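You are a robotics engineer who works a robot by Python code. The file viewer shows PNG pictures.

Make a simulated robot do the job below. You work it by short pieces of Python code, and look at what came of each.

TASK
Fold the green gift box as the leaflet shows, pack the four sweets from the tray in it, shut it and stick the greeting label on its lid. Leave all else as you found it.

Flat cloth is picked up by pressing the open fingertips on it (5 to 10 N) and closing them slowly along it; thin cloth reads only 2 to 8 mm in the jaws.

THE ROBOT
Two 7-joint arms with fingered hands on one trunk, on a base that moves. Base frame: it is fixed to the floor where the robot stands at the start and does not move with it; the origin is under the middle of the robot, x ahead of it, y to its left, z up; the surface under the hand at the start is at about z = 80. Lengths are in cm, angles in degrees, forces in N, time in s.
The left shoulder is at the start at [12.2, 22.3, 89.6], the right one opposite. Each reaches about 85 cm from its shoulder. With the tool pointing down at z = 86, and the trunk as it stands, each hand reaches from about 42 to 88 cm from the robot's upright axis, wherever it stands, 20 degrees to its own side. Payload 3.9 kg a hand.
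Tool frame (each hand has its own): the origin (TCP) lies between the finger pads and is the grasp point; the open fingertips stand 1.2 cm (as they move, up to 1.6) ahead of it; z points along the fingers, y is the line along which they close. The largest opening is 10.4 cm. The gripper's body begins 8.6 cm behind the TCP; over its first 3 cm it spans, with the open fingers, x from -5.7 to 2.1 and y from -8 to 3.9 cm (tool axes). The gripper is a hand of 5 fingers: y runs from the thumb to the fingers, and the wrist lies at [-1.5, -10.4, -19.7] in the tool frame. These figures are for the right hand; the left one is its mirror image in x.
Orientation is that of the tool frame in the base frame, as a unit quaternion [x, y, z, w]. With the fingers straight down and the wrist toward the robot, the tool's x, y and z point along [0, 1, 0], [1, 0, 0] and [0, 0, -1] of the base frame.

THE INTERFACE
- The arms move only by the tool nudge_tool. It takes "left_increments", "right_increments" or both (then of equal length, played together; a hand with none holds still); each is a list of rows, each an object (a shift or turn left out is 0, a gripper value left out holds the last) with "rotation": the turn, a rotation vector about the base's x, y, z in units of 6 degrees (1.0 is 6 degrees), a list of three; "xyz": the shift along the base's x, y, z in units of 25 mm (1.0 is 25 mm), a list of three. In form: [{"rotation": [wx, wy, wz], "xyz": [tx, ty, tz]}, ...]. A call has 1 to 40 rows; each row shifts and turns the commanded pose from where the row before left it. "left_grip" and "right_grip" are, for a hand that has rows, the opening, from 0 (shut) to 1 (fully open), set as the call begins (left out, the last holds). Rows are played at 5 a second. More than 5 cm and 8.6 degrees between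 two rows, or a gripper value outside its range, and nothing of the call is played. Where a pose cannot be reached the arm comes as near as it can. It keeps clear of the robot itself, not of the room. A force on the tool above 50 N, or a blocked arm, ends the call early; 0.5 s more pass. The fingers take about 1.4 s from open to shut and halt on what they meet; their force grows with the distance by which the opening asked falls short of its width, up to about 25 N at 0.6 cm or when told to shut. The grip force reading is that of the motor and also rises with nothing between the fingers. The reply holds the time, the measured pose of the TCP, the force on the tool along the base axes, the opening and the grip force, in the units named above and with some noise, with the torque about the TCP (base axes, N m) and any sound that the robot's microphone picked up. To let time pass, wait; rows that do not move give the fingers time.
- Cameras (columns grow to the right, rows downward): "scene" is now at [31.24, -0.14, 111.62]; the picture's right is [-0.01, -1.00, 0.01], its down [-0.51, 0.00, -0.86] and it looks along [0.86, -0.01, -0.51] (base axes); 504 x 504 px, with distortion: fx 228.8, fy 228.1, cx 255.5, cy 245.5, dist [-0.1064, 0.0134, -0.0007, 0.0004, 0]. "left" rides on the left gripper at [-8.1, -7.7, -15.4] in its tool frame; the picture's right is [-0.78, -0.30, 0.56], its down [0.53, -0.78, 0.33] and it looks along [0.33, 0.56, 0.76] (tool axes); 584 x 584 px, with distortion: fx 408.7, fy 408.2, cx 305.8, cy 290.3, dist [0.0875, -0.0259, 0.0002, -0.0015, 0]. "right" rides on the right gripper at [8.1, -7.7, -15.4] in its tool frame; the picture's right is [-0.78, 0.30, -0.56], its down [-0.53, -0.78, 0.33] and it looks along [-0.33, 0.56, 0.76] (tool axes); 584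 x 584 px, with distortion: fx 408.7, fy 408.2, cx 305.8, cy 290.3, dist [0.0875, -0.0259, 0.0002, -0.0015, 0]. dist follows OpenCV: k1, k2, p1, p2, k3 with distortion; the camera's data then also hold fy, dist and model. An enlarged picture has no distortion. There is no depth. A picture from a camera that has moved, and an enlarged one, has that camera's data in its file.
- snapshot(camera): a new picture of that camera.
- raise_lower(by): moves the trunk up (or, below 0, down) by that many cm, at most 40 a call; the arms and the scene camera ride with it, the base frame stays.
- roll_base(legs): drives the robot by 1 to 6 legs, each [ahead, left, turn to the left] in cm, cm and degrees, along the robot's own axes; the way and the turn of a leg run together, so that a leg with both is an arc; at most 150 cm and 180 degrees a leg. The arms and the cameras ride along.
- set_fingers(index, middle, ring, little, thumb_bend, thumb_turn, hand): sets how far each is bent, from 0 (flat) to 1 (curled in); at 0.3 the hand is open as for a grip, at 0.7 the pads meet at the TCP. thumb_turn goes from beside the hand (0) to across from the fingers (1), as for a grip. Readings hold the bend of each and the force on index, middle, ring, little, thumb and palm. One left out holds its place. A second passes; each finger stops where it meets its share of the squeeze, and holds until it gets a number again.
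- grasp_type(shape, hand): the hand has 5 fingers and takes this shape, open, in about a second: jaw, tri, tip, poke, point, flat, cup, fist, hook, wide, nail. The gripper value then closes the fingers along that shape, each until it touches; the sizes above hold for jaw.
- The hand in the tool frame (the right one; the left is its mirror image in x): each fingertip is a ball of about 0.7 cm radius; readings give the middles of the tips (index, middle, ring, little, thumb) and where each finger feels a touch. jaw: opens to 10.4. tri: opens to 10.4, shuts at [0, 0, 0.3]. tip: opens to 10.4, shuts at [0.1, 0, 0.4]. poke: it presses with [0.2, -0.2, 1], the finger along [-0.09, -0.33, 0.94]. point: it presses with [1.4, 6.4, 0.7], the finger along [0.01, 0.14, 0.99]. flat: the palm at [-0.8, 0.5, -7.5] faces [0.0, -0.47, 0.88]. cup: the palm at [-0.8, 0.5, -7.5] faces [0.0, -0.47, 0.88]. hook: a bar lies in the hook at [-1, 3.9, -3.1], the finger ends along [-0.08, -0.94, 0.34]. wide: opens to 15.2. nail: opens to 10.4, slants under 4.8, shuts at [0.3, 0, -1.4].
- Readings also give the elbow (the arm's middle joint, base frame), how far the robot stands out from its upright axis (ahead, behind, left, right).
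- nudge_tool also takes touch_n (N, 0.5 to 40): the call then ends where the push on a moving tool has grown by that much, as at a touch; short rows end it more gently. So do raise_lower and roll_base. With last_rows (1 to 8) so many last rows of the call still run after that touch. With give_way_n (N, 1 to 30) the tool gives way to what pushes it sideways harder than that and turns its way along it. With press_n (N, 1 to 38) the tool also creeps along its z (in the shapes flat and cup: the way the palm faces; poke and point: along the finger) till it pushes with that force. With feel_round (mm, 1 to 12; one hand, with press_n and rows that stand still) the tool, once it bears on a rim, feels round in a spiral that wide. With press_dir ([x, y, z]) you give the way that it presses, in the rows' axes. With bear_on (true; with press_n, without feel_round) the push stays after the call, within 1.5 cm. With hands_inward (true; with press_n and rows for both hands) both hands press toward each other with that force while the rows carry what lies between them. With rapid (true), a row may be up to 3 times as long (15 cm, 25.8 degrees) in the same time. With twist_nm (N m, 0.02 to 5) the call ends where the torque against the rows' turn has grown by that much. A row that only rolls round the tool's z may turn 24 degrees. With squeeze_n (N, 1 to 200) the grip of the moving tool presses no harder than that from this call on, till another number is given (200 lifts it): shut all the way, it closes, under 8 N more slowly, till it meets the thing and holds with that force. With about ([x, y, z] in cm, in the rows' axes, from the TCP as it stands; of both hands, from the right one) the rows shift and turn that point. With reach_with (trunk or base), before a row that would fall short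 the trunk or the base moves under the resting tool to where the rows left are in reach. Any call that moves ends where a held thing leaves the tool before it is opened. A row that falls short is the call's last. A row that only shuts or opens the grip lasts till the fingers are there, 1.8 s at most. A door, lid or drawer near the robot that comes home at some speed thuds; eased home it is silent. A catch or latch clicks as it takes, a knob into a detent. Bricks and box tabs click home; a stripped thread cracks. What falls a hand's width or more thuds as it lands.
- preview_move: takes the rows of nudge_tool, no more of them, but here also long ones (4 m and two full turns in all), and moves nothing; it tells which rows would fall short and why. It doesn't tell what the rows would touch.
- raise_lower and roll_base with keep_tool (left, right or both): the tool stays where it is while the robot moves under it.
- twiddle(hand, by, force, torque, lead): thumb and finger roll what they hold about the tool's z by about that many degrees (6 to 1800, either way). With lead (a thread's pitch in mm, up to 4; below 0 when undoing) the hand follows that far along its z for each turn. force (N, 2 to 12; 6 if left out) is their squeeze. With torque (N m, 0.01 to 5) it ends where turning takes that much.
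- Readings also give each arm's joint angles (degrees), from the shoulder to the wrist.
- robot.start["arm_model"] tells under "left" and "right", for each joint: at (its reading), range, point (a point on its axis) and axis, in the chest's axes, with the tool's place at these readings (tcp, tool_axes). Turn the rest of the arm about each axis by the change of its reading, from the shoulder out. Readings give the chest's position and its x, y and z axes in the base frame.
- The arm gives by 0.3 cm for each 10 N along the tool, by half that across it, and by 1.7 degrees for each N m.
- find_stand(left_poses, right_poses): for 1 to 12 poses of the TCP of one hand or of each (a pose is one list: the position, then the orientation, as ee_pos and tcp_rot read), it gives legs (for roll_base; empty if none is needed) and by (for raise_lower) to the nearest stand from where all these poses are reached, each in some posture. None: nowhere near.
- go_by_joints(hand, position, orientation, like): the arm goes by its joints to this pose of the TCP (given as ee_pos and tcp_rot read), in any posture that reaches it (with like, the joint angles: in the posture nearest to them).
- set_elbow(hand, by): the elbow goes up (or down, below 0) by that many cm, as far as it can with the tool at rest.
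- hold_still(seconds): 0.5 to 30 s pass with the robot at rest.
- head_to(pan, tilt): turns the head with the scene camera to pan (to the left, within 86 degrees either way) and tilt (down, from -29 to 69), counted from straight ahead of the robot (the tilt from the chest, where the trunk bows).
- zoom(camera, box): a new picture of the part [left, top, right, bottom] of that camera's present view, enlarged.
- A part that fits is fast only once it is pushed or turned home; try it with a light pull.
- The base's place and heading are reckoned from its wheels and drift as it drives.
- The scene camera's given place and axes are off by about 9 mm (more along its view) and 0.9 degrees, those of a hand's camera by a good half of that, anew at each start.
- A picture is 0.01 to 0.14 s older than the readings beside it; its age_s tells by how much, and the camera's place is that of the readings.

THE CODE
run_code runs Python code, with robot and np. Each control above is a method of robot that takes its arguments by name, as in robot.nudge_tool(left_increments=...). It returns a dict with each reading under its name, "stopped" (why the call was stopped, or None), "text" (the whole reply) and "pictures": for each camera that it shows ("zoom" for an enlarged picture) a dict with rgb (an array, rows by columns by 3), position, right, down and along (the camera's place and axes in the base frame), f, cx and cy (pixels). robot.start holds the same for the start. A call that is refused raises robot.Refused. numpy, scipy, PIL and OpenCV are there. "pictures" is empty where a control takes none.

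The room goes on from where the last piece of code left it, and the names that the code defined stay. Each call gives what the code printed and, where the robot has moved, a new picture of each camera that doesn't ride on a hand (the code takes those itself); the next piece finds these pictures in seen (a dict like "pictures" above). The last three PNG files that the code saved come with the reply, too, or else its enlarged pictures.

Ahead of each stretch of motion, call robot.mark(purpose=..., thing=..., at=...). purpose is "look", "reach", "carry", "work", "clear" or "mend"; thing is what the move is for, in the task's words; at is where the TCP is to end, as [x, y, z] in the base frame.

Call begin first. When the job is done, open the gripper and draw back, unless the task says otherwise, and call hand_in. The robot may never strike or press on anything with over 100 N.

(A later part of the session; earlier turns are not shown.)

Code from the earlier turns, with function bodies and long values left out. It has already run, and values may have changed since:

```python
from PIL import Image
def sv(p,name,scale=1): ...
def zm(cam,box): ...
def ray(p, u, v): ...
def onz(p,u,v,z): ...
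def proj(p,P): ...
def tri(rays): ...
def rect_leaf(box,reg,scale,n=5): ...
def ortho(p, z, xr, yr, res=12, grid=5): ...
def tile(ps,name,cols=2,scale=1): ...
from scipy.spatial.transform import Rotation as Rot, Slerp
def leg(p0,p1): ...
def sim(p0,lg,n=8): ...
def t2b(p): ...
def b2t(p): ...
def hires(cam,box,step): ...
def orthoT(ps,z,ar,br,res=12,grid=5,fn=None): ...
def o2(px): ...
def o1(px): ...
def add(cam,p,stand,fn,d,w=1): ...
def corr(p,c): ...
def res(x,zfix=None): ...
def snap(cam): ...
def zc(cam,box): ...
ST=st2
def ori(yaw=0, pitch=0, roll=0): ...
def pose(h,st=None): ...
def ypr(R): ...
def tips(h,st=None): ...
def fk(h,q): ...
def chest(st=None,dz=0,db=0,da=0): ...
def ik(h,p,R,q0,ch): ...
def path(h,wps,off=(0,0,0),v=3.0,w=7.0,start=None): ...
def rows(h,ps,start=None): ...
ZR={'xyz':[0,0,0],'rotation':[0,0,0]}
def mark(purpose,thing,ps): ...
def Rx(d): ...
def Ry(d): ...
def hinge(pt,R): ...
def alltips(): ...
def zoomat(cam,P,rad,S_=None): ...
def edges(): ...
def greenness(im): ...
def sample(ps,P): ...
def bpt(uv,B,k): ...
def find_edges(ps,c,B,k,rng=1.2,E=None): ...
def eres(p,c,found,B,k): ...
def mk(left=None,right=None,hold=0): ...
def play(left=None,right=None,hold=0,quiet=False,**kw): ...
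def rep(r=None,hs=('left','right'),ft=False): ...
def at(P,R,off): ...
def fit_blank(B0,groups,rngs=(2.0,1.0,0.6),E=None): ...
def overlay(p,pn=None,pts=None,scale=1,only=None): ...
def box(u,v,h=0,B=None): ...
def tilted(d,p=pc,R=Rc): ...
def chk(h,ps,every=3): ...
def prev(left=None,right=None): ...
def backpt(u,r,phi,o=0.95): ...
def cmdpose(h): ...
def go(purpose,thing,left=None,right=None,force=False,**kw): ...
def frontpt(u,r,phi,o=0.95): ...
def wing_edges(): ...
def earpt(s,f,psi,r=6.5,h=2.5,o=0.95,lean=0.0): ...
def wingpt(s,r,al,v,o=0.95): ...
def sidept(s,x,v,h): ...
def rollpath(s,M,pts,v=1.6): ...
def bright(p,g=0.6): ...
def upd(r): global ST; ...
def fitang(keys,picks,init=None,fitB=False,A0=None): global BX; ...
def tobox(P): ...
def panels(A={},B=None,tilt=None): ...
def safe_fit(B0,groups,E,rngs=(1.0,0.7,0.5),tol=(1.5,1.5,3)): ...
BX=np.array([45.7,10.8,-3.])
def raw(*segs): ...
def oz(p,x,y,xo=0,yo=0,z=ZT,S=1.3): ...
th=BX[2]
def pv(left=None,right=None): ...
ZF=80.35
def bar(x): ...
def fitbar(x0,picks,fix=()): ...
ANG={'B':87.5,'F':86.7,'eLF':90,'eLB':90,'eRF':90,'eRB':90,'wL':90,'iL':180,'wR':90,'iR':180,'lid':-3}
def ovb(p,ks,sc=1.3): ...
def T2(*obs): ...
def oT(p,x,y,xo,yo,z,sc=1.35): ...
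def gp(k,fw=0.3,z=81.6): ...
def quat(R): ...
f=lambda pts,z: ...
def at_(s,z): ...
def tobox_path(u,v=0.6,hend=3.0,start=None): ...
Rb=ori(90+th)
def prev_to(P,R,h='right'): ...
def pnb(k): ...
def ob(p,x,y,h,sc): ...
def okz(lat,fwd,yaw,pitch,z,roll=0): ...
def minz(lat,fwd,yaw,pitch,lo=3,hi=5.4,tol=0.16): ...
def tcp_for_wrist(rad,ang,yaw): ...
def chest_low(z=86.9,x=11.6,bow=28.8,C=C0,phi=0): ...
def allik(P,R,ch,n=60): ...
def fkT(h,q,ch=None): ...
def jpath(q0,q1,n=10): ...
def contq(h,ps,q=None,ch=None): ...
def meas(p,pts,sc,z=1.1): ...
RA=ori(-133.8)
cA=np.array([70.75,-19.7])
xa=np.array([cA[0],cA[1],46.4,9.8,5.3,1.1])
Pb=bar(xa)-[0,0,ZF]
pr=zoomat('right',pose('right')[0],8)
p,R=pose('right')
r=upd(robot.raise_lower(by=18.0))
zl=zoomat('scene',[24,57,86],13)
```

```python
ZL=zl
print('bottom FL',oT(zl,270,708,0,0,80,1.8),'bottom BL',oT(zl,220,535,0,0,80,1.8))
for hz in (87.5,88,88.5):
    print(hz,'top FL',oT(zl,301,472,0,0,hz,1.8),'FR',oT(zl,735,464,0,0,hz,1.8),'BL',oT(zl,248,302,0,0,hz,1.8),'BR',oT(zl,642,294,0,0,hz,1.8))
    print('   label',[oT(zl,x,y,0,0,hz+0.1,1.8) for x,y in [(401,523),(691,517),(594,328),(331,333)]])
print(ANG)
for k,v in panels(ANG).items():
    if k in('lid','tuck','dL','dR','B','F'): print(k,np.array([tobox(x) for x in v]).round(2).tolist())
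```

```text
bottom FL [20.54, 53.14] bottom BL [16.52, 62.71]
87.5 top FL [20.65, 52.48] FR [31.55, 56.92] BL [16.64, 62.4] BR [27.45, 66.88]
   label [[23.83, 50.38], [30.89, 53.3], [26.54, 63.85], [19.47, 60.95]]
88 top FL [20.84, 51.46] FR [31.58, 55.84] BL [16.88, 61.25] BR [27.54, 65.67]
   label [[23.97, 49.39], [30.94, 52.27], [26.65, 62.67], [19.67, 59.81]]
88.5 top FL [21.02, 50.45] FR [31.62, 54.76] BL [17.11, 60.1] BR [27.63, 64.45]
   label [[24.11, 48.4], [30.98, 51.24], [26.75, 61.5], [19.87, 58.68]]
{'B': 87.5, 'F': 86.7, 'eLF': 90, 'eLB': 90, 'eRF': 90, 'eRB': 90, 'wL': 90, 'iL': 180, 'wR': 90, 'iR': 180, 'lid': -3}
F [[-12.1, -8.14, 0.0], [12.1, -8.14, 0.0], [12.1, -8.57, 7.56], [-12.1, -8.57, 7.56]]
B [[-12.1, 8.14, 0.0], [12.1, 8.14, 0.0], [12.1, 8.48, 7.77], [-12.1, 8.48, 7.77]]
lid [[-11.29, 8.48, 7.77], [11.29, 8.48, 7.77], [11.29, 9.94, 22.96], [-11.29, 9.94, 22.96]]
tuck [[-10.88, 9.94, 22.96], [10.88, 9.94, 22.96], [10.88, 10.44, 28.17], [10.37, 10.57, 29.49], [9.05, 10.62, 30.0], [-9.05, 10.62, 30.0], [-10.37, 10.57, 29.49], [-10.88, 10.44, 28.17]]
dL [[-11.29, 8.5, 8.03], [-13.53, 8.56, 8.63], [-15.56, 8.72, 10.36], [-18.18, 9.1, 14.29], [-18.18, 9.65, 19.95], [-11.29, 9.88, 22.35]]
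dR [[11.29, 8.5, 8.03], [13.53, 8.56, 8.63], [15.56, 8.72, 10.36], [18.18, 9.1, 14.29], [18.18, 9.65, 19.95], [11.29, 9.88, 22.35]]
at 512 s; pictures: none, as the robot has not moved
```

```python
LAB=np.array([[23.83,50.38],[30.89,53.3],[26.54,63.85],[19.47,60.95]])
def Rbx(): return Rot.from_euler('z',BX[2],degrees=True).as_matrix()
HV,HH=8.48,7.77
def lidpt(uu,s,d,al):
    a=np.radians(al); return box(uu,HV-s*np.cos(a)-d*np.sin(a),HH+s*np.sin(a)-d*np.cos(a))
def flappt(sg,r,s,t,al):
    t=np.radians(t); return lidpt(sg*(11.29+r*np.cos(t)),s,r*np.sin(t),al)
def tuckpt(uu,r,t,al):
    t=np.radians(t); return lidpt(uu,15.26+r*np.cos(t),r*np.sin(t),al)
def sideR(sg,yr,tilt=0):
    # hand from the side sg (+1 right), z inward, turned yr toward +v, tilted down by tilt
    y_,t_=np.radians(yr),np.radians(tilt)
    z=np.array([-sg*np.cos(y_)*np.cos(t_),np.sin(y_)*np.cos(t_),-np.sin(t_)]); y=np.array([sg*np.sin(y_),np.cos(y_),0]); x=np.cross(y,z)
    return Rbx()@np.c_[x,y,z]
def chest_at(z,b,a=45.4):
    zs=[85.3,91.7,106.4,114,126]; return chest_low(z,np.interp(z,zs,[11.1,8.56,0.2,-3,-4]),np.interp(z,zs,[29.9,23.65,8.1,2,0]),C=[a,b])
def trial(h,poses,q,ch):
    for P,R in poses:
        for _ in range(2): q,e,pts=ik(h,P,R,np.array(q,float),ch)
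        print('   ',h,q.round(),round(e,2),'elb',pts[3].round(),'wr',pts[5].round())
    return q
for z_,b_ in [(106.4,-38),(106.4,-43),(112,-39)]:
    ch=chest_at(z_,b_); print('chest',z_,b_)
    trial('right',[(tuckpt(2,5.6,t,95.5),ori(th,p)) for t,p in [(0,25),(55,62),(95,80),(128,80)]],[70,40,-50,100,60,-70,20],ch)
    trial('right',[(flappt(1,5.4,10.3,t,al),sideR(1,yr)) for t,al,yr in [(0,95.5,25),(50,92,55),(97,85,62),(95,62,62)]],[20,40,-20,110,20,-60,0],ch)
```

```text
chest 106.4 -38
    right [108.  18. -72.  96.  41. -94.  70.] 0.0 elb [ 76.  -3. 112.] wr [ 49.   3. 122.]
    right [  93.   22.  -82.  122.  -12. -101.   80.] 0.0 elb [ 78.  -3. 103.] wr [ 48.  -6. 107.]
    right [ 70.  22. -80. 120. -51. -90.  77.] 0.0 elb [78. -6. 91.] wr [48. -6. 96.]
    right [ 60.  21. -75. 117. -58. -82.  77.] 0.0 elb [78. -9. 87.] wr [48. -6. 93.]
    right [ 29.   9.   8. 116.  47. -55.  65.] 0.0 elb [ 73. -21.  76.] wr [75.  1. 97.]
    right [ 18.  -1. -12. 134. -20. -57. 103.] 0.0 elb [ 67. -26.  73.] wr [62. -8. 97.]
    right [ 19.   0. -30. 134. -45. -66. 119.] 0.0 elb [ 67. -26.  73.] wr [ 55. -10.  96.]
    right [ 10.   4. -33. 137. -52. -63. 126.] 0.0 elb [ 69. -31.  73.] wr [ 55. -13.  93.]
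chest 106.4 -43
    right [103.  14. -65.  85.  34. -90.  60.] 0.0 elb [ 74.  -7. 109.] wr [ 49.   3. 122.]
    right [ 88.  21. -76. 113. -14. -90.  77.] 0.0 elb [ 78.  -8. 100.] wr [ 48.  -6. 107.]
    right [ 74.  22. -80. 111. -48. -85.  83.] 0.0 elb [ 78. -10.  93.] wr [48. -6. 96.]
    right [ 66.  21. -77. 107. -54. -80.  85.] 0.0 elb [ 78. -12.  89.] wr [48. -6. 93.]
    right [ 36.   8.   7. 105.  48. -51.  61.] 0.0 elb [ 73. -22.  78.] wr [75.  1. 97.]
    right [ 25.  -1. -10. 124. -18. -53. 103.] 0.0 elb [ 66. -28.  75.] wr [62. -8. 97.]
    right [ 25.  -0. -26. 125. -42. -63. 121.] 0.0 elb [ 67. -28.  75.] wr [ 55. -10.  96.]
    right [ 17.   3. -29. 128. -47. -61. 127.] 0.0 elb [ 68. -32.  73.] wr [ 55. -13.  93.]
chest 112 -39
    right [ 91.  17. -67.  94.  29. -91.  65.] 0.0 elb [ 75.  -5. 111.] wr [ 49.   3. 122.]
    right [ 73.  21. -77. 116. -24. -91.  77.] 0.0 elb [ 78.  -8. 101.] wr [ 48.  -6. 107.]
    right [ 59.  22. -81. 110. -58. -84.  86.] 0.0 elb [ 78. -11.  94.] wr [48. -6. 96.]
    right [ 53.  21. -77. 106. -64. -79.  88.] 0.0 elb [ 77. -13.  91.] wr [48. -6. 93.]
    right [ 22.   8.   6. 105.  53. -45.  54.] 0.0 elb [ 73. -25.  81.] wr [75.  1. 97.]
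    right [ 10.  -5.  -8. 123. -20. -41. 102.] 0.0 elb [ 65. -32.  79.] wr [62. -8. 97.]
    right [  9.  -2. -25. 123. -49. -51. 126.] 0.0 elb [ 66. -32.  79.] wr [ 55. -10.  96.]
    right [  1.   1. -27. 125. -56. -49. 134.] 0.0 elb [ 67. -37.  78.] wr [ 55. -13.  93.]
at 512 s; pictures: none, as the robot has not moved
```

```python
mark('carry','apricot sweet',[81,-28,34])
r=upd(robot.roll_base(legs=[[-1.2,-4.9,-14.4]])); rep(r); print(r['robot x, y, heading'], b2t(r['robot x, y, heading'][:2]+[0]), r.get('right_touch'))
ch=chest(); q0=np.array(ST['right_joint angles'])
for P,yw,pt,qs in [((98,-19,54),-35,-22,[63,102,-109,110,49,-24,58]),((98,-17,60),-20,-5,[30,80,-70,110,40,-40,60]),((104,-22,60),-60,0,[20,70,-60,100,0,-40,60]),((100,-20,48),-50,-10,[20,60,-70,90,-20,-30,120])]:
    q1,e,_=ik('right',np.array(P,float),ori(yw,pt),np.array(qs,float),ch); print(P,q1.round(),round(e,2)); jpath(q0,q1,6)
```

```text
t 513.8 stopped: None
  left p [12.92 -3.51 96.37] ypr [-10.1 -56.1  -1.2] F [0.2 0.1 0. ] w 7.36 ff [0.0, 0.0, 0.1, 0.0, 0.0, 0.1] q [ 115.   59.  -95.   97.  111. -115.   31.]
  right p [ 81.47 -28.19  33.88] ypr [-148.    -0.2   -0.3] F [ 0.1 -0.7 -0.9] w 4.88 ff [5.6, 5.8, 0.0, 0.0, 11.4, 0.1] q [  20.   39.  -84.   67. -132.   67.   15.]
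[70.26, -77.4, 75.3] [ 45.75 -38.37   0.  ] [[0.92, 2.62, 0.45], [-0.92, 2.71, 0.33], None, None, [-0.06, -2.8, 0.29]]
(98, -19, 54) [  51.   90. -109.   99.   35.  -21.   90.] 0.0
  0.0 tcp [ 81. -28.  33.] dev 0 wr [ 75. -20.  53.] elb [ 87. -29.  79.] cam [ 84. -17.  49.] z [-0.  0. -1.]
  0.2 tcp [ 79. -27.  36.] dev 3 wr [ 80. -18.  56.] elb [ 91. -28.  83.] cam [ 89. -21.  51.] z [-0.1  0.1 -1. ]
  0.3 tcp [ 79. -23.  39.] dev 7 wr [ 85. -17.  60.] elb [ 94. -27.  87.] cam [ 90. -25.  54.] z [-0.   0.1 -1. ]
  0.5 tcp [ 81. -18.  43.] dev 10 wr [ 89. -17.  64.] elb [ 97. -28.  91.] cam [ 88. -27.  59.] z [ 0.1  0.1 -1. ]
  0.7 tcp [ 86. -15.  47.] dev 10 wr [ 93. -18.  68.] elb [ 99. -29.  96.] cam [ 85. -24.  63.] z [ 0.1 -0.1 -1. ]
  0.8 tcp [ 93. -14.  51.] dev 7 wr [ 96. -19.  72.] elb [100. -31. 100.] cam [ 86. -19.  68.] z [ 0.  -0.2 -1. ]
  1.0 tcp [ 98. -19.  54.] dev 0 wr [ 98. -22.  76.] elb [101. -34. 104.] cam [ 91. -15.  71.] z [-0.2 -0.3 -0.9]
(98, -17, 60) [  45.  100. -104.  111.  -20.  -23.  125.] 0.01
  0.0 tcp [ 81. -28.  33.] dev 0 wr [ 75. -20.  53.] elb [ 87. -29.  79.] cam [ 84. -17.  49.] z [-0.  0. -1.]
  0.2 tcp [ 82. -26.  36.] dev 1 wr [ 80. -19.  57.] elb [ 91. -28.  84.] cam [ 90. -21.  52.] z [ 0.   0.2 -1. ]
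  0.3 tcp [ 83. -24.  40.] dev 3 wr [ 85. -19.  61.] elb [ 95. -28.  88.] cam [ 92. -26.  56.] z [ 0.1  0.2 -1. ]
  0.5 tcp [ 85. -21.  44.] dev 4 wr [ 90. -19.  66.] elb [ 98. -29.  93.] cam [ 91. -29.  61.] z [ 0.2  0.1 -1. ]
  0.7 tcp [ 88. -18.  49.] dev 5 wr [ 93. -21.  71.] elb [100. -31.  98.] cam [ 87. -28.  65.] z [ 0.2 -0.  -1. ]
  0.8 tcp [ 92. -16.  55.] dev 4 wr [ 95. -23.  76.] elb [101. -34. 104.] cam [ 86. -25.  71.] z [ 0.1 -0.1 -1. ]
  1.0 tcp [ 98. -17.  60.] dev 0 wr [ 96. -26.  81.] elb [100. -37. 108.] cam [ 88. -20.  76.] z [-0.  -0.1 -1. ]
(104, -22, 60) [ 26. 100. -94. 112.  -8. -45. 153.] 0.0
  0.0 tcp [ 81. -28.  33.] dev 0 wr [ 75. -20.  53.] elb [ 87. -29.  79.] cam [ 84. -17.  49.] z [-0.  0. -1.]
  0.2 tcp [ 81. -28.  35.] dev 2 wr [ 80. -21.  56.] elb [ 91. -29.  83.] cam [ 89. -24.  52.] z [ 0.   0.2 -1. ]
  0.3 tcp [ 81. -26.  39.] dev 4 wr [ 85. -22.  60.] elb [ 95. -30.  88.] cam [ 90. -30.  55.] z [ 0.2  0.1 -1. ]
  0.5 tcp [ 83. -23.  43.] dev 6 wr [ 89. -23.  65.] elb [ 98. -31.  93.] cam [ 86. -32.  60.] z [ 0.2 -0.  -1. ]
  0.7 tcp [ 88. -20.  48.] dev 7 wr [ 92. -25.  69.] elb [100. -33.  98.] cam [ 83. -28.  65.] z [ 0.1 -0.2 -1. ]
  0.8 tcp [ 95. -19.  53.] dev 5 wr [ 95. -27.  75.] elb [101. -34. 103.] cam [ 86. -22.  70.] z [-0.  -0.2 -1. ]
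  1.0 tcp [104. -22.  60.] dev 0 wr [ 96. -29.  80.] elb [101. -36. 109.] cam [ 93. -19.  75.] z [ 0. -0. -1.]
(100, -20, 48) [  5.  80. -70.  92.  -4. -32. 138.] 0.0
  0.0 tcp [ 81. -28.  33.] dev 0 wr [ 75. -20.  53.] elb [ 87. -29.  79.] cam [ 84. -17.  49.] z [-0.  0. -1.]
  0.2 tcp [ 79. -30.  34.] dev 2 wr [ 79. -22.  55.] elb [ 90. -30.  82.] cam [ 88. -25.  50.] z [ 0.   0.1 -1. ]
  0.3 tcp [ 78. -29.  36.] dev 4 wr [ 83. -23.  57.] elb [ 93. -32.  84.] cam [ 88. -32.  52.] z [ 0.1  0.1 -1. ]
  0.5 tcp [ 80. -26.  38.] dev 5 wr [ 87. -24.  59.] elb [ 95. -33.  87.] cam [ 84. -33.  55.] z [ 0.2 -0.1 -1. ]
  0.7 tcp [ 85. -22.  41.] dev 5 wr [ 90. -25.  62.] elb [ 97. -34.  91.] cam [ 82. -29.  58.] z [ 0.1 -0.2 -1. ]
  0.8 tcp [ 92. -20.  44.] dev 4 wr [ 93. -25.  66.] elb [ 99. -34.  94.] cam [ 84. -22.  61.] z [-0.1 -0.2 -1. ]
  1.0 tcp [100. -20.  48.] dev 0 wr [ 96. -26.  69.] elb [100. -34.  98.] cam [ 91. -17.  65.] z [-0.1 -0.1 -1. ]
at 514 s; pictures: scene
```

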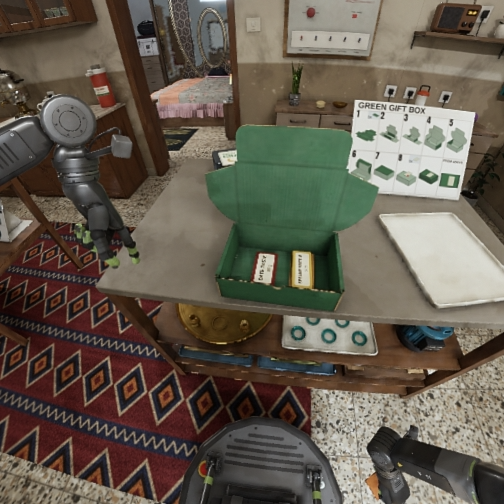

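```python
for P,yw,pt,qs in [((97,-14,76),5,-5,[68,110,-80,120,80,-45,10]),((96,-14,88),10,0,[80,115,-70,120,95,-60,0]),((98,-16,70),-5,-5,[64,110,-90,117,65,-35,35]),((100,-12,87),0,0,[75,100,-65,110,85,-60,5])]:
    q1,e,_=ik('right',np.array(P,float),ori(yw,pt),np.array(qs,float),ch); print(P,q1.round(),round(e,2)); jpath(q0,q1,8)
```

```text
(97, -14, 76) [ 73. 121. -96. 120.  94. -28. -10.] 0.0
  0.0 tcp [ 81. -28.  33.] dev 0 wr [ 75. -20.  53.] elb [ 87. -29.  79.] cam [ 84. -17.  49.] z [-0.  0. -1.]
  0.1 tcp [ 79. -24.  37.] dev 5 wr [ 81. -16.  58.] elb [ 91. -27.  84.] cam [ 90. -17.  51.] z [-0.2  0.1 -1. ]
  0.2 tcp [ 78. -16.  43.] dev 11 wr [ 86. -13.  64.] elb [ 95. -27.  89.] cam [ 93. -16.  55.] z [-0.3  0.3 -0.9]
  0.4 tcp [80. -8. 50.] dev 17 wr [ 91. -11.  70.] elb [ 98. -28.  94.] cam [ 94. -16.  60.] z [-0.2  0.6 -0.8]
  0.5 tcp [86. -1. 58.] dev 19 wr [ 95. -11.  76.] elb [100. -30. 100.] cam [ 95. -16.  66.] z [ 0.1  0.7 -0.7]
  0.6 tcp [94.  2. 66.] dev 18 wr [ 97. -13.  82.] elb [101. -34. 104.] cam [ 95. -16.  72.] z [ 0.3  0.6 -0.7]
  0.8 tcp [100.  -1.  71.] dev 14 wr [ 99. -15.  88.] elb [100. -38. 108.] cam [ 94. -17.  79.] z [ 0.5  0.4 -0.8]
  0.9 tcp [101.  -8.  73.] dev 8 wr [100. -19.  93.] elb [ 99. -43. 110.] cam [ 92. -19.  85.] z [ 0.3  0.1 -0.9]
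  1.0 tcp [ 97. -14.  76.] dev 0 wr [ 99. -23.  97.] elb [ 97. -49. 112.] cam [ 89. -21.  92.] z [ 0.  -0.1 -1. ]
(96, -14, 88) [ 92. 129. -83. 124. 105. -55. -19.] 0.0
  0.0 tcp [ 81. -28.  33.] dev 0 wr [ 75. -20.  53.] elb [ 87. -29.  79.] cam [ 84. -17.  49.] z [-0.  0. -1.]
  0.1 tcp [ 79. -19.  38.] dev 9 wr [ 82. -13.  59.] elb [ 92. -26.  85.] cam [ 90. -14.  53.] z [-0.2  0.2 -0.9]
  0.2 tcp [79. -6. 47.] dev 19 wr [88. -8. 67.] elb [ 96. -26.  91.] cam [ 94. -10.  58.] z [-0.3  0.6 -0.8]
  0.4 tcp [84.  5. 59.] dev 27 wr [92. -6. 76.] elb [ 99. -27.  97.] cam [96. -8. 66.] z [-0.   0.8 -0.6]
  0.5 tcp [93. 11. 71.] dev 29 wr [96. -6. 85.] elb [100. -31. 102.] cam [97. -7. 74.] z [ 0.3  0.8 -0.4]
  0.6 tcp [103.  10.  81.] dev 26 wr [99. -9. 93.] elb [101. -36. 106.] cam [98. -9. 82.] z [ 0.6  0.6 -0.5]
  0.8 tcp [108.   3.  85.] dev 20 wr [100. -13. 100.] elb [100. -42. 109.] cam [ 96. -12.  90.] z [ 0.7  0.3 -0.7]
  0.9 tcp [105.  -6.  86.] dev 12 wr [100. -18. 105.] elb [ 98. -48. 109.] cam [ 93. -17.  97.] z [ 0.4  0.1 -0.9]
  1.0 tcp [ 96. -14.  88.] dev 0 wr [ 99. -24. 108.] elb [ 95. -54. 108.] cam [ 89. -23. 103.] z [ 0. -0. -1.]
(98, -16, 70) [  61.  116. -101.  118.   60.  -12.   30.] 0.0
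  0.0 tcp [ 81. -28.  33.] dev 0 wr [ 75. -20.  53.] elb [ 87. -29.  79.] cam [ 84. -17.  49.] z [-0.  0. -1.]
  0.1 tcp [ 81. -26.  37.] dev 2 wr [ 80. -18.  57.] elb [ 91. -28.  83.] cam [ 90. -18.  51.] z [-0.1  0.1 -1. ]
  0.2 tcp [ 80. -22.  41.] dev 6 wr [ 86. -16.  62.] elb [ 95. -28.  88.] cam [ 93. -20.  55.] z [-0.2  0.2 -1. ]
  0.4 tcp [ 81. -17.  46.] dev 9 wr [ 90. -15.  67.] elb [ 97. -28.  93.] cam [ 94. -22.  59.] z [-0.1  0.3 -0.9]
  0.5 tcp [ 84. -12.  52.] dev 12 wr [ 94. -15.  72.] elb [ 99. -30.  98.] cam [ 94. -23.  64.] z [-0.   0.4 -0.9]
  0.6 tcp [88. -9. 58.] dev 12 wr [ 96. -17.  77.] elb [100. -33. 103.] cam [ 93. -23.  69.] z [ 0.1  0.4 -0.9]
  0.8 tcp [94. -8. 63.] dev 10 wr [ 98. -19.  82.] elb [101. -36. 107.] cam [ 91. -23.  75.] z [ 0.2  0.2 -0.9]
  0.9 tcp [ 97. -11.  67.] dev 6 wr [ 99. -22.  87.] elb [100. -41. 110.] cam [ 90. -22.  81.] z [ 0.2  0.1 -1. ]
  1.0 tcp [ 98. -16.  70.] dev 0 wr [ 99. -25.  91.] elb [ 98. -45. 113.] cam [ 89. -22.  86.] z [-0.  -0.1 -1. ]
(100, -12, 87) [ 87. 126. -83. 118. 100. -49. -10.] 0.0
  0.0 tcp [ 81. -28.  33.] dev 0 wr [ 75. -20.  53.] elb [ 87. -29.  79.] cam [ 84. -17.  49.] z [-0.  0. -1.]
  0.1 tcp [ 80. -20.  37.] dev 8 wr [ 82. -14.  59.] elb [ 92. -27.  84.] cam [ 90. -14.  52.] z [-0.2  0.2 -1. ]
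  0.2 tcp [80. -8. 45.] dev 18 wr [88. -9. 66.] elb [ 95. -26.  90.] cam [ 94. -11.  58.] z [-0.2  0.5 -0.8]
  0.4 tcp [84.  4. 56.] dev 25 wr [93. -7. 74.] elb [ 98. -27.  96.] cam [96. -9. 64.] z [-0.   0.8 -0.6]
  0.5 tcp [93. 10. 68.] dev 27 wr [97. -6. 83.] elb [100. -30. 101.] cam [97. -8. 72.] z [ 0.3  0.8 -0.5]
  0.6 tcp [103.  10.  78.] dev 24 wr [100.  -8.  91.] elb [101. -35. 106.] cam [98. -9. 80.] z [ 0.6  0.6 -0.5]
  0.8 tcp [108.   4.  83.] dev 18 wr [101. -12.  98.] elb [100. -40. 108.] cam [ 97. -11.  88.] z [ 0.6  0.3 -0.7]
  0.9 tcp [107.  -5.  85.] dev 10 wr [102. -17. 103.] elb [ 98. -46. 110.] cam [ 95. -15.  95.] z [ 0.4  0.1 -0.9]
  1.0 tcp [100. -12.  87.] dev 0 wr [102. -22. 107.] elb [ 96. -52. 109.] cam [ 92. -20. 102.] z [ 0. -0. -1.]
at 514 s; pictures: none, as the robot has not moved
```

```python
P=np.array([98,-19,54.]); R=ori(-35,-18)
q1,e,_=ik('right',P,R,np.array([60,95,-112,102,35,-22,85.]),ch); print(q1.round(),e); jpath(q0,q1,4)
mark('carry','apricot sweet',P)
r=upd(robot.go_by_joints(hand='right',position=list(t2b(P)),orientation=quat(R),like=[float(v) for v in q1])); rep(r,['right']); print(r.get('right_touch'))
zb=zoomat('scene',box(0,0,12),24)
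Image.fromarray(overlay(zb,panels(ANG),scale=2,only=['F','B','lid','tuck','dL','dR'])).save('a.png')
u=-4.3
wup=[((96,-11,76),ori(5,-8),3.6),((88,-5,88),ori(30,-2),3.6),((76,4,91.5),ori(55),3.6),(box(12,0.2,11.4),ori(80),3.6),(box(u+3.5,0.7,10.6),Rb,3.6),(box(u+0.4,0.9,8.5),Rb,2.6)]
Rp=path('right',wup,w=8); print(len(Rp)); pv(None,Rp)
```

```text
[  50.   91. -110.  101.   17.  -22.  107.] 0.0020997897190939826
  0.0 tcp [ 81. -28.  33.] dev 0 wr [ 75. -20.  53.] elb [ 87. -29.  79.] cam [ 84. -17.  49.] z [-0.  0. -1.]
  0.2 tcp [ 80. -25.  37.] dev 4 wr [ 82. -18.  58.] elb [ 92. -27.  85.] cam [ 90. -23.  53.] z [-0.   0.1 -1. ]
  0.5 tcp [ 81. -20.  43.] dev 8 wr [ 89. -18.  64.] elb [ 97. -28.  91.] cam [ 88. -28.  59.] z [ 0.1  0.1 -1. ]
  0.8 tcp [ 89. -16.  49.] dev 8 wr [ 94. -20.  70.] elb [ 99. -30.  98.] cam [ 85. -23.  66.] z [ 0.1 -0.2 -1. ]
  1.0 tcp [ 98. -19.  54.] dev 0 wr [ 97. -23.  76.] elb [101. -34. 104.] cam [ 90. -16.  71.] z [-0.2 -0.3 -1. ]
t 517.8 stopped: None
  right p [ 98.02 -19.17  53.96] ypr [-35.1 -17.5   0.3] F [ 0.4  0.  -0.8] w 4.88 ff [5.6, 5.6, 0.1, 0.0, 11.0, 0.0] q [ 32.  90. -93. 101.  11. -22. 113.]
[[0.93, 2.69, 0.38], [-0.93, 2.7, 0.45], None, None, [-0.03, -2.78, 0.35]]
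29
['every row is in reach']
at 518 s; pictures: scene, a.png
```

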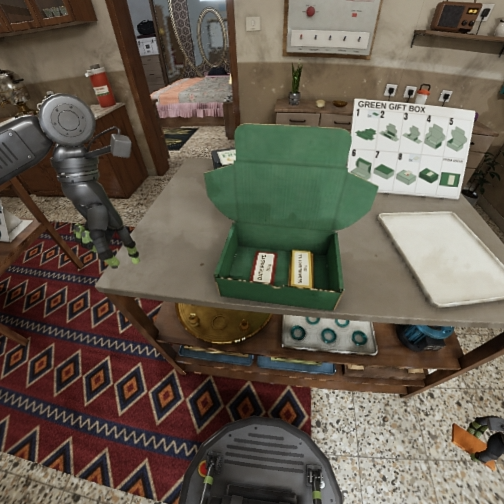

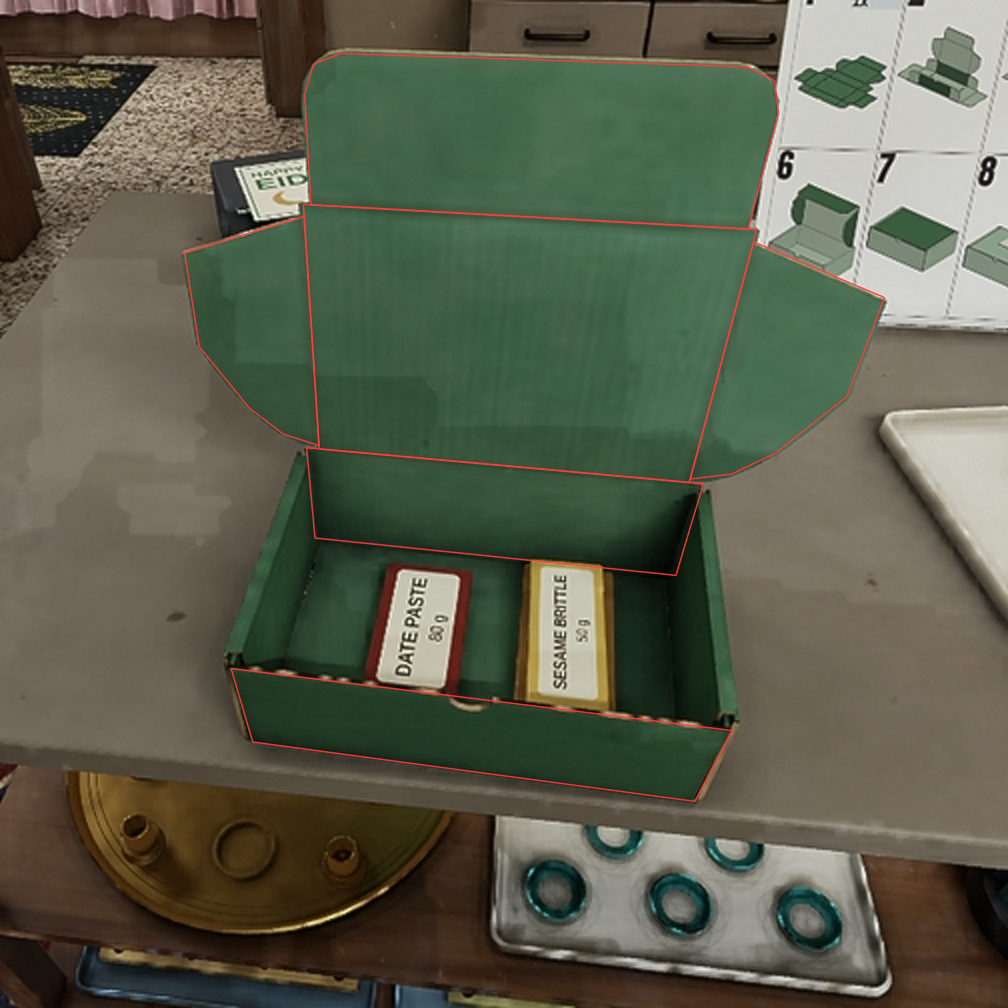

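```python
Rp=path('right',wup+[(box(u,0.9,6),Rb,2.0),(box(u,0.9,3.7),Rb,1.8)],w=8)
r=go('carry','apricot sweet',None,Rp); print(r.get('right_touch'))
if not r['stopped']:
    mark('carry','apricot sweet',box(u,0.9,2.5))
    r=upd(robot.nudge_tool(right_increments=raw(((0,0,-1.5),5)),touch_n=2.5)); rep(r,['right']); print(tobox(pose('right')[0]),r.get('right_touch'))
pr=snap('right'); ps=zoomat('scene',box(0,0,5),16)
tile([pr,ps],'a.png',2,1.3)
```

```text
t 526.4 stopped: stopped in row 33 (right hand): the held thing left the tool; the commanded pose is now the measured one
  right p [41.23 11.33 85.53] ypr [87.4 -0.5 -0.5] F [ 0.5 -0.2  0.3] w 2.36 ff [0.0, 0.0, 0.0, 0.0, 0.0, 0.0] q [ 74.  14. -54.  84.  79. -82. -28.]
None
at 526 s; pictures: scene, a.png
```

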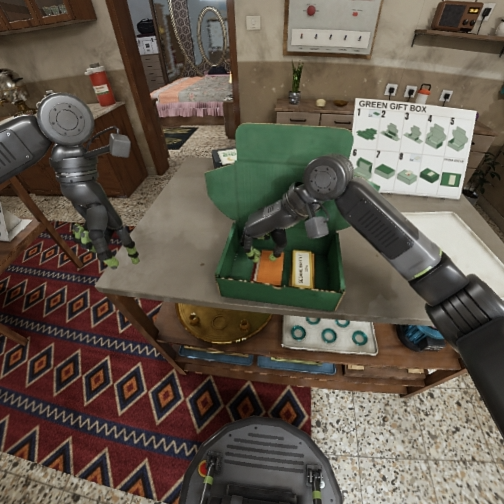

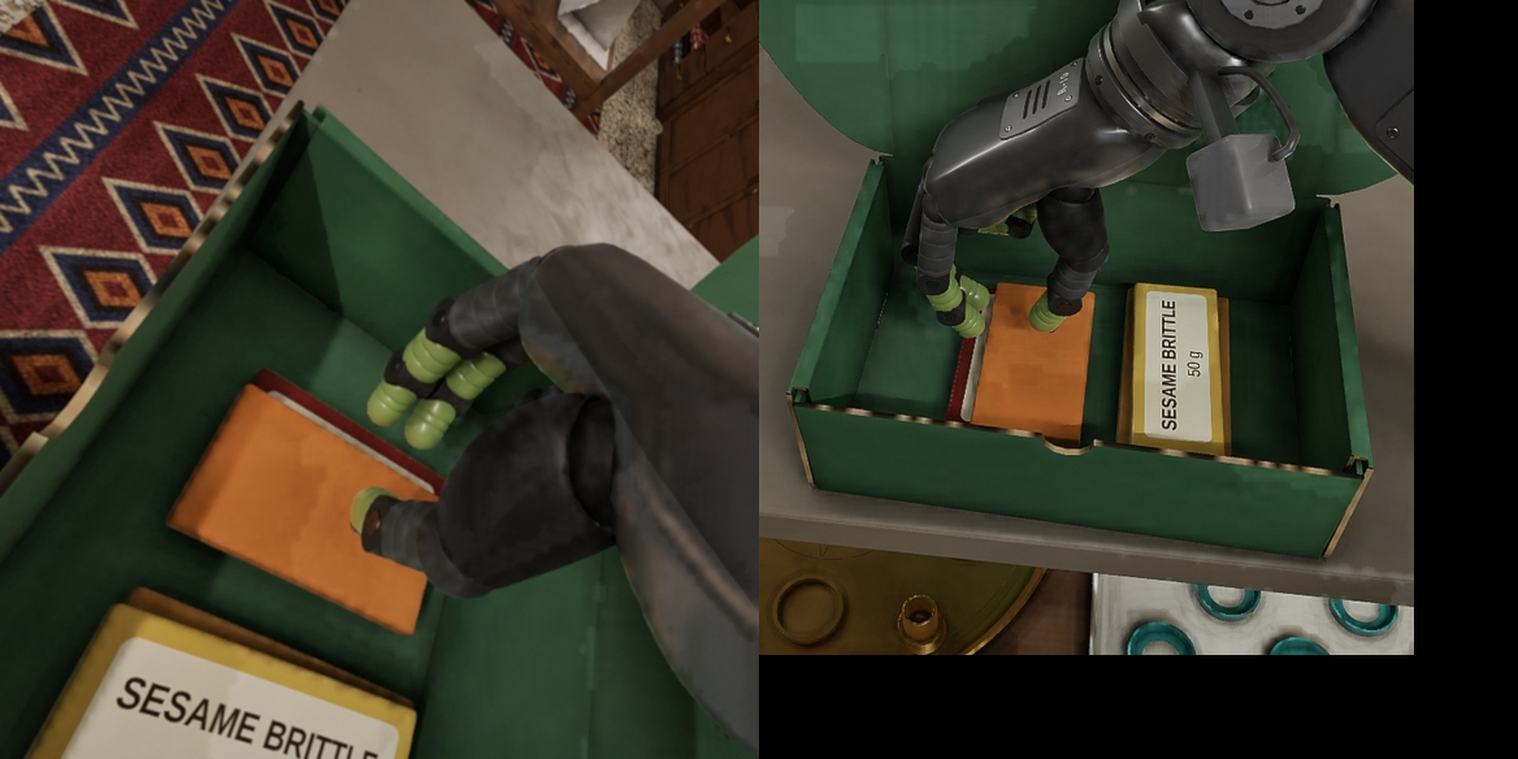

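```python
TZ=np.array([0,0,0.35])
Rt0=ori(th,28)
Pt0=tuckpt(2,5.6,0,95.5)
Rp=path('right',[(box(-3.6,0.6,10.5),ori(84+th),2.8),(box(-1,1,19),ori(50,8),3.0),(box(1.5,3,28.5),ori(10,22),3.0),(box(2,6.3,32.2),Rt0,2.6),(Pt0-Rt0[:,2]*1.8,Rt0,1.6),(Pt0,Rt0,1.0)],off=TZ,w=8)
RL0=sideR(-1,30); PL0=flappt(-1,5.4,10.3,0,95.5)
Lp=path('left',[(PL0-RL0[:,2]*5.5,RL0,2.0)],off=TZ,w=7)
print(len(Rp),len(Lp)); pv(Lp,Rp); chk('right',Rp); chk('left',Lp)
```

```text
21 18
['every row is in reach']
   0 [ 78.  16. -56.  85.  82. -81. -25.] 0.0 elb [75. -4. 95.] wr [ 52.  12. 107.]
   3 [ 84.  19. -56.  90.  82. -80. -11.] 0.0 elb [77. -4. 98.] wr [ 53.  10. 112.]
   6 [ 88.  24. -56. 100.  74. -79.  13.] 0.0 elb [ 79.  -4. 101.] wr [ 55.   6. 116.]
   9 [ 94.  26. -58. 107.  63. -82.  37.] 0.0 elb [ 80.  -4. 104.] wr [ 55.   1. 120.]
   12 [105.  26. -65. 110.  54. -90.  60.] 0.0 elb [ 80.  -5. 110.] wr [ 53.  -2. 123.]
   15 [119.  21. -78. 102.  49. -95.  76.] 0.0 elb [ 77.  -6. 117.] wr [ 48.  -2. 125.]
   18 [119.  21. -84.  97.  48. -88.  77.] 0.0 elb [ 77.  -6. 117.] wr [ 49.   1. 123.]
   20 [120.  21. -87.  97.  47. -85.  79.] 0.0 elb [ 77.  -6. 117.] wr [ 49.   2. 122.]
   0 [ 126.   59. -108.   96.  117. -106.   30.] 0.0 elb [ -4. -19. 113.] wr [ 11.   7. 116.]
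   3 [ 124.   65. -104.   94.  120.  -93.   34.] 0.0 elb [ -6. -21. 112.] wr [  7.   6. 117.]
   6 [119.  71. -98.  97. 121. -77.  39.] 0.0 elb [ -7. -23. 109.] wr [  4.   4. 115.]
   9 [112.  77. -94. 103. 121. -56.  44.] 0.0 elb [ -8. -26. 107.] wr [  3.   2. 111.]
   12 [103.  80. -94. 109. 119. -30.  51.] 0.0 elb [ -9. -27. 106.] wr [  4.   0. 106.]
   15 [ 69.  76. -65. 114.  66. -10. 102.] 0.01 elb [ -8. -26. 101.] wr [  8.  -1. 101.]
   17 [ 33.  55. -23. 114.  36. -20. 116.] 0.0 elb [ -4. -25.  89.] wr [11. -0. 97.]
at 527 s; pictures: scene
```

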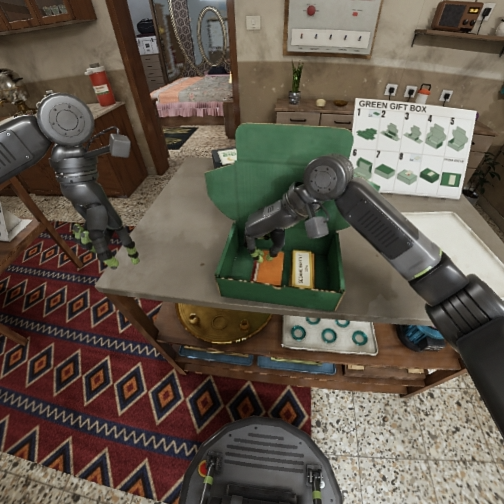

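```python
def tp(P,R): return (P-R@TZ,R)
tuckarc=[(0,28),(15,40),(32,52),(50,63),(68,72),(85,78),(100,80),(114,80),(128,80)]
Rchain=[Rp[2],Rp[7],Rp[12],Rp[16],Rp[-1]]+[tp(tuckpt(2,5.6,t,95.5),ori(th,p)) for t,p in tuckarc[2::2]]
RR0=sideR(1,30); PR0=flappt(1,5.4,10.3,0,95.5)
Rchain+=[tp(box(4,-2,23),ori(th,80)),tp(box(17,0,20),sideR(1,55)),tp(PR0-RR0[:,2]*4,RR0)]
Lchain=[Lp[5],Lp[11],Lp[-1]]; Lchain+=[Lp[-1]]*(len(Rchain)-len(Lchain))
flaparc=[(0,95.5,30),(25,94,45),(50,92,55),(75,89,62),(97,85,65),(97,73,65),(96,62,65)]
for t,al,yr in flaparc:
    Rchain.append(tp(flappt(1,5.4,10.3,t,al),sideR(1,yr))); Lchain.append(tp(flappt(-1,5.4,10.3,t,al),sideR(-1,yr)))
pv(Lchain,Rchain)
chk('right',Rchain,1); chk('left',Lchain[:3]+Lchain[-7:],1)
```

```text
['right hand would fall short: row 11, 12 (row 11: joint 4 at its end (1 is at the shoulder); short by 5.4 cm and 37.0 degrees; another posture of the arm reaches the last pose; with reach_with the robot looks for a place from which the rows are in reach)']
   0 [ 82.  16. -55.  86.  83. -83. -19.] 0.0 elb [75. -4. 97.] wr [ 52.  11. 111.]
   1 [ 87.  24. -53. 102.  69. -82.  20.] 0.0 elb [ 79.  -4. 101.] wr [ 55.   4. 118.]
   2 [102.  24. -61. 110.  51. -92.  58.] 0.0 elb [ 79.  -4. 108.] wr [ 53.  -2. 123.]
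   3 [115.  20. -75. 100.  45. -95.  74.] 0.0 elb [ 77.  -5. 115.] wr [ 48.  -1. 125.]
   4 [115.  21. -81.  97.  44. -88.  76.] 0.0 elb [ 77.  -5. 115.] wr [ 49.   2. 122.]
   5 [113.  23. -92. 116.  16. -95.  93.] 0.0 elb [ 79.  -5. 113.] wr [ 48.  -4. 112.]
   6 [  97.   23.  -95.  122.  -22. -103.   90.] 0.0 elb [ 78.  -4. 105.] wr [ 48.  -7. 102.]
   7 [ 81.  23. -91. 119. -45. -98.  85.] 0.0 elb [78. -5. 96.] wr [48. -7. 96.]
   8 [ 71.  23. -85. 116. -52. -91.  84.] 0.0 elb [78. -7. 92.] wr [48. -6. 93.]
   9 [ 61.  23. -77. 132. -57. -92.  67.] 0.0 elb [ 79. -10.  87.] wr [ 50. -13.  96.]
   10 [ 20.  18. -17. 144. -19. -68. 119.] 0.14 elb [ 77. -26.  75.] wr [ 64. -12.  99.]
   11 [ 26.  48. -14. 120.  27. -29. 118.] 0.0 elb [ 92. -26.  85.] wr [77. -2. 97.]
   12 [ 31.  40. -17. 118.  24. -33. 114.] 0.0 elb [ 88. -23.  83.] wr [74. -0. 97.]
   13 [ 25.  23. -13. 129.  -2. -52. 117.] 0.0 elb [ 80. -24.  77.] wr [68. -5. 97.]
   14 [ 22.  11. -18. 134. -22. -61. 116.] 0.0 elb [ 73. -25.  74.] wr [62. -8. 97.]
   15 [ 21.   4. -25. 134. -39. -66. 119.] 0.0 elb [ 69. -26.  74.] wr [57. -9. 97.]
   16 [ 21.   1. -32. 132. -49. -70. 123.] 0.0 elb [ 67. -26.  74.] wr [ 54. -10.  96.]
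   17 [ 17.   3. -34. 134. -52. -69. 126.] 0.0 elb [ 68. -28.  73.] wr [ 54. -12.  95.]
   18 [ 13.   4. -35. 135. -55. -67. 129.] 0.0 elb [ 69. -30.  73.] wr [ 54. -13.  93.]
   0 [112.  69. -89.  96. 118. -86.  39.] 0.0 elb [ -7. -22. 109.] wr [  5.   5. 116.]
   1 [101.  79. -88. 107. 119. -40.  49.] 0.0 elb [ -9. -27. 106.] wr [  3.   1. 108.]
   2 [  94.   72. -101.  114.  138.   22.   37.] 0.0 elb [ -8. -23. 104.] wr [11. -0. 97.]
   3 [ 100.   62. -108.  112.  145.   29.   33.] 0.0 elb [ -5. -18. 105.] wr [16.  2. 97.]
   4 [ 100.   59. -109.  124.  161.   58.   18.] 0.0 elb [ -4. -16. 105.] wr [22. -3. 97.]
   5 [ 87.  53. -96. 131. 164.  78.   7.] 0.0 elb [ -2. -14. 101.] wr [27. -6. 97.]
   6 [ 69.  43. -78. 132. 159.  92.  -8.] 0.0 elb [  2. -13.  93.] wr [32. -8. 97.]
   7 [ 54.  32. -64. 131. 149.  93. -22.] 0.0 elb [  7. -14.  86.] wr [35. -9. 96.]
   8 [ 42.  29. -56. 134. 142.  89. -29.] 0.0 elb [  9. -18.  81.] wr [ 35. -11.  95.]
   9 [ 33.  27. -52. 135. 136.  84. -32.] 0.0 elb [ 10. -21.  78.] wr [ 35. -13.  93.]
at 527 s; pictures: scene
```

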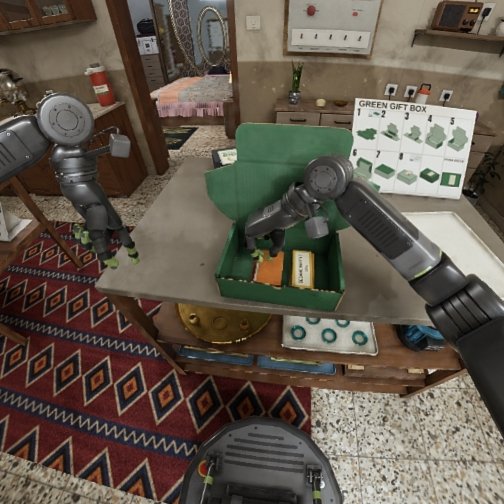

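```python
mark('reach','left dust flap of the gift box',Lp)
r=upd(robot.grasp_type(shape='tri',hand='left'))
Rp=path('right',[(box(-3.6,0.6,10.5),ori(84+th),2.8),(box(-1,1,19),ori(50,8),3.0),(box(1.5,3,28.5),ori(10,22),3.0),(box(2,6.3,32.2),Rt0,2.6),(Pt0-Rt0[:,2]*1.8,Rt0,1.6),(Pt0,Rt0,1.0)],off=TZ,w=8)
Lp=path('left',[(PL0-RL0[:,2]*5.5,RL0,2.0)],off=TZ,w=6.5)
r=go('reach','tuck flap of the gift box',Lp,Rp,left_grip=0.42,right_grip=0.42)
zb=zoomat('scene',box(0,6,22),14); pr=zoomat('right',Pt0,7)
tile([overlay(zb,panels(ANG),pts=tips('right')[[0,1,4]],only=['lid','tuck','dL','dR']),overlay(pr,panels(ANG),pts=tips('right')[[0,1,4]],only=['lid','tuck'])],'a.png',2,1.4)
pl=snap('left'); Image.fromarray(overlay(pl,panels(ANG),pts=tips('left')[[0,1,4]],scale=1.4,only=['lid','tuck','dL'])).save('b.png')
```

```text
t 534.0 stopped: None
  left p [24.11 18.08 98.43] ypr [111.3 -83.7 -89.8] F [0.5 0.3 0. ] w 4.38 ff [0.1, 0.0, 0.1, 0.0, 0.0, 0.0] q [ 45.  65. -41. 114.   6. -15. 155.]
  right p [ 47.8   21.06 109.11] ypr [-2.2 28.  -0.1] F [-0.4 -1.3 -0.6] w 4.42 ff [0.0, 0.0, 0.0, 0.0, 0.0, 0.0] q [104.  18. -67.  98.  34. -96.  67.]
at 534 s; pictures: scene, a.png, b.png
```

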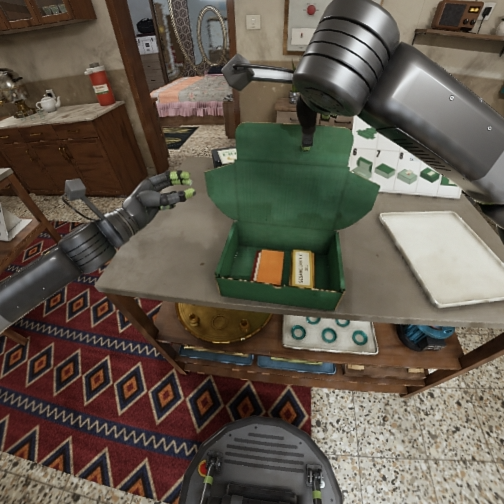

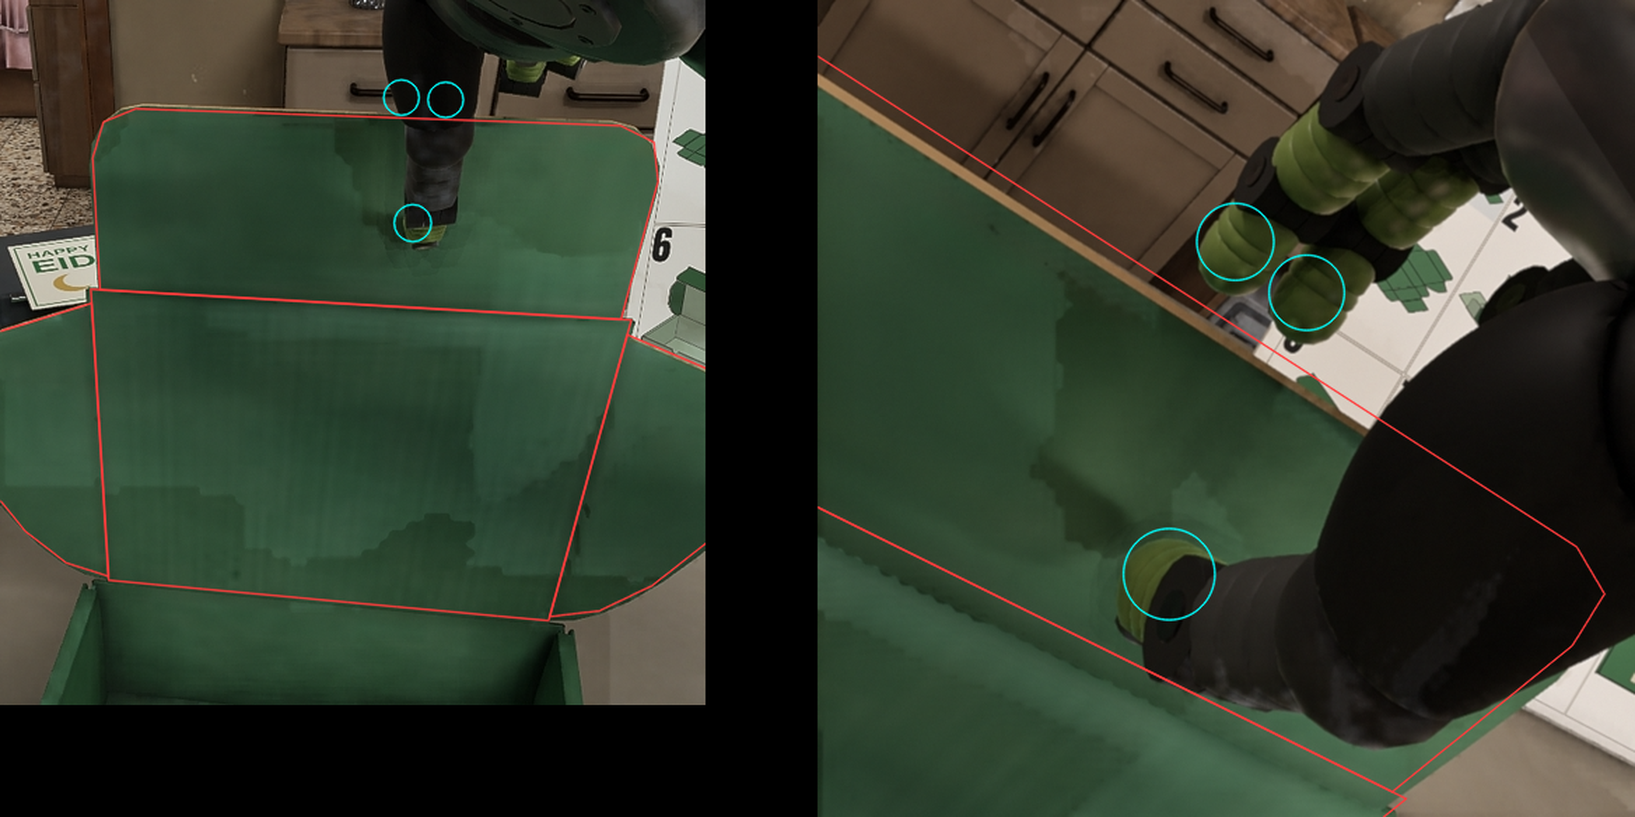

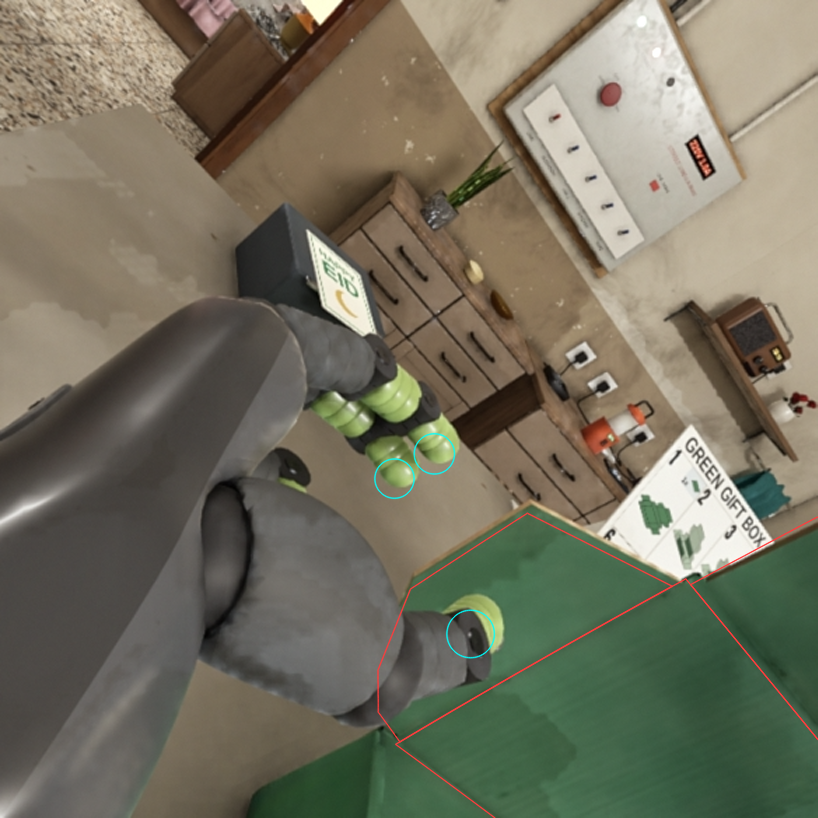

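```python
mark('work','tuck flap of the gift box',Pt0)
r=upd(robot.nudge_tool(right_increments=[ZR],right_grip=0.0,squeeze_n=14)); rep(r,['right']); print(r['right_fingertips'],r.get('right_touch'))
z0=zoomat('scene',box(0,6,20),17)
arc=[(7,34),(15,40),(23,46),(32,52),(41,58),(50,63),(59,68),(68,72),(77,76),(86,79),(94,80),(101,80)]
Rp=[tp(tuckpt(2,5.6,t,95.5),ori(th,p)) for t,p in arc]
if r['right_finger forces'][4]>4:
    r=go('work','tuck flap of the gift box',None,Rp); print(r['right_fingertips'],r.get('right_touch'))
z1=zoomat('scene',box(0,6,20),17); pl=snap('left')
A2=dict(ANG,tuck=101)
tile([z0,overlay(z1,panels(A2),only=['lid','tuck','dL','dR','F'])],'a.png',2,1.4)
Image.fromarray(overlay(pl,panels(A2),scale=1.4,only=['lid','tuck','dL'])).save('b.png')
```

```text
t 536.2 stopped: None
  right p [ 47.74  21.07 109.1 ] ypr [-2.2 28.   0. ] F [-0.3 -0.4  0.7] w 0.0 ff [4.7, 5.9, 0.0, 0.0, 11.2, 0.0] q [104.  18. -67.  97.  34. -96.  67.]
[[0.9, 0.71, 0.46], [-0.79, 0.49, 0.38], [-2.52, -0.7, -5.71], [-3.58, -0.81, -6.46], [0.07, -0.88, 0.33]] [[0.93, 0.49, -0.27], [-0.72, 0.18, 0.23], None, None, [0.0, -0.47, 0.57]]
t 539.2 stopped: None
  right p [ 47.47  14.54 103.13] ypr [-2.2 80.2  0.1] F [-0.3  0.3  5.4] w 0.0 ff [5.2, 12.7, 0.0, 0.0, 12.7, 0.0] q [  88.   22.  -99.  119.  -41. -103.   91.]
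[[0.81, 0.54, 0.24], [-1.0, 0.6, 0.45], [-2.51, -0.41, -6.55], [-3.64, -0.47, -7.11], [0.04, -0.75, 0.3]] [[0.84, 0.18, 0.47], [-0.99, 0.19, 0.6], None, None, [0.06, -0.24, 0.16]]
at 539 s; pictures: scene, a.png, b.png
```

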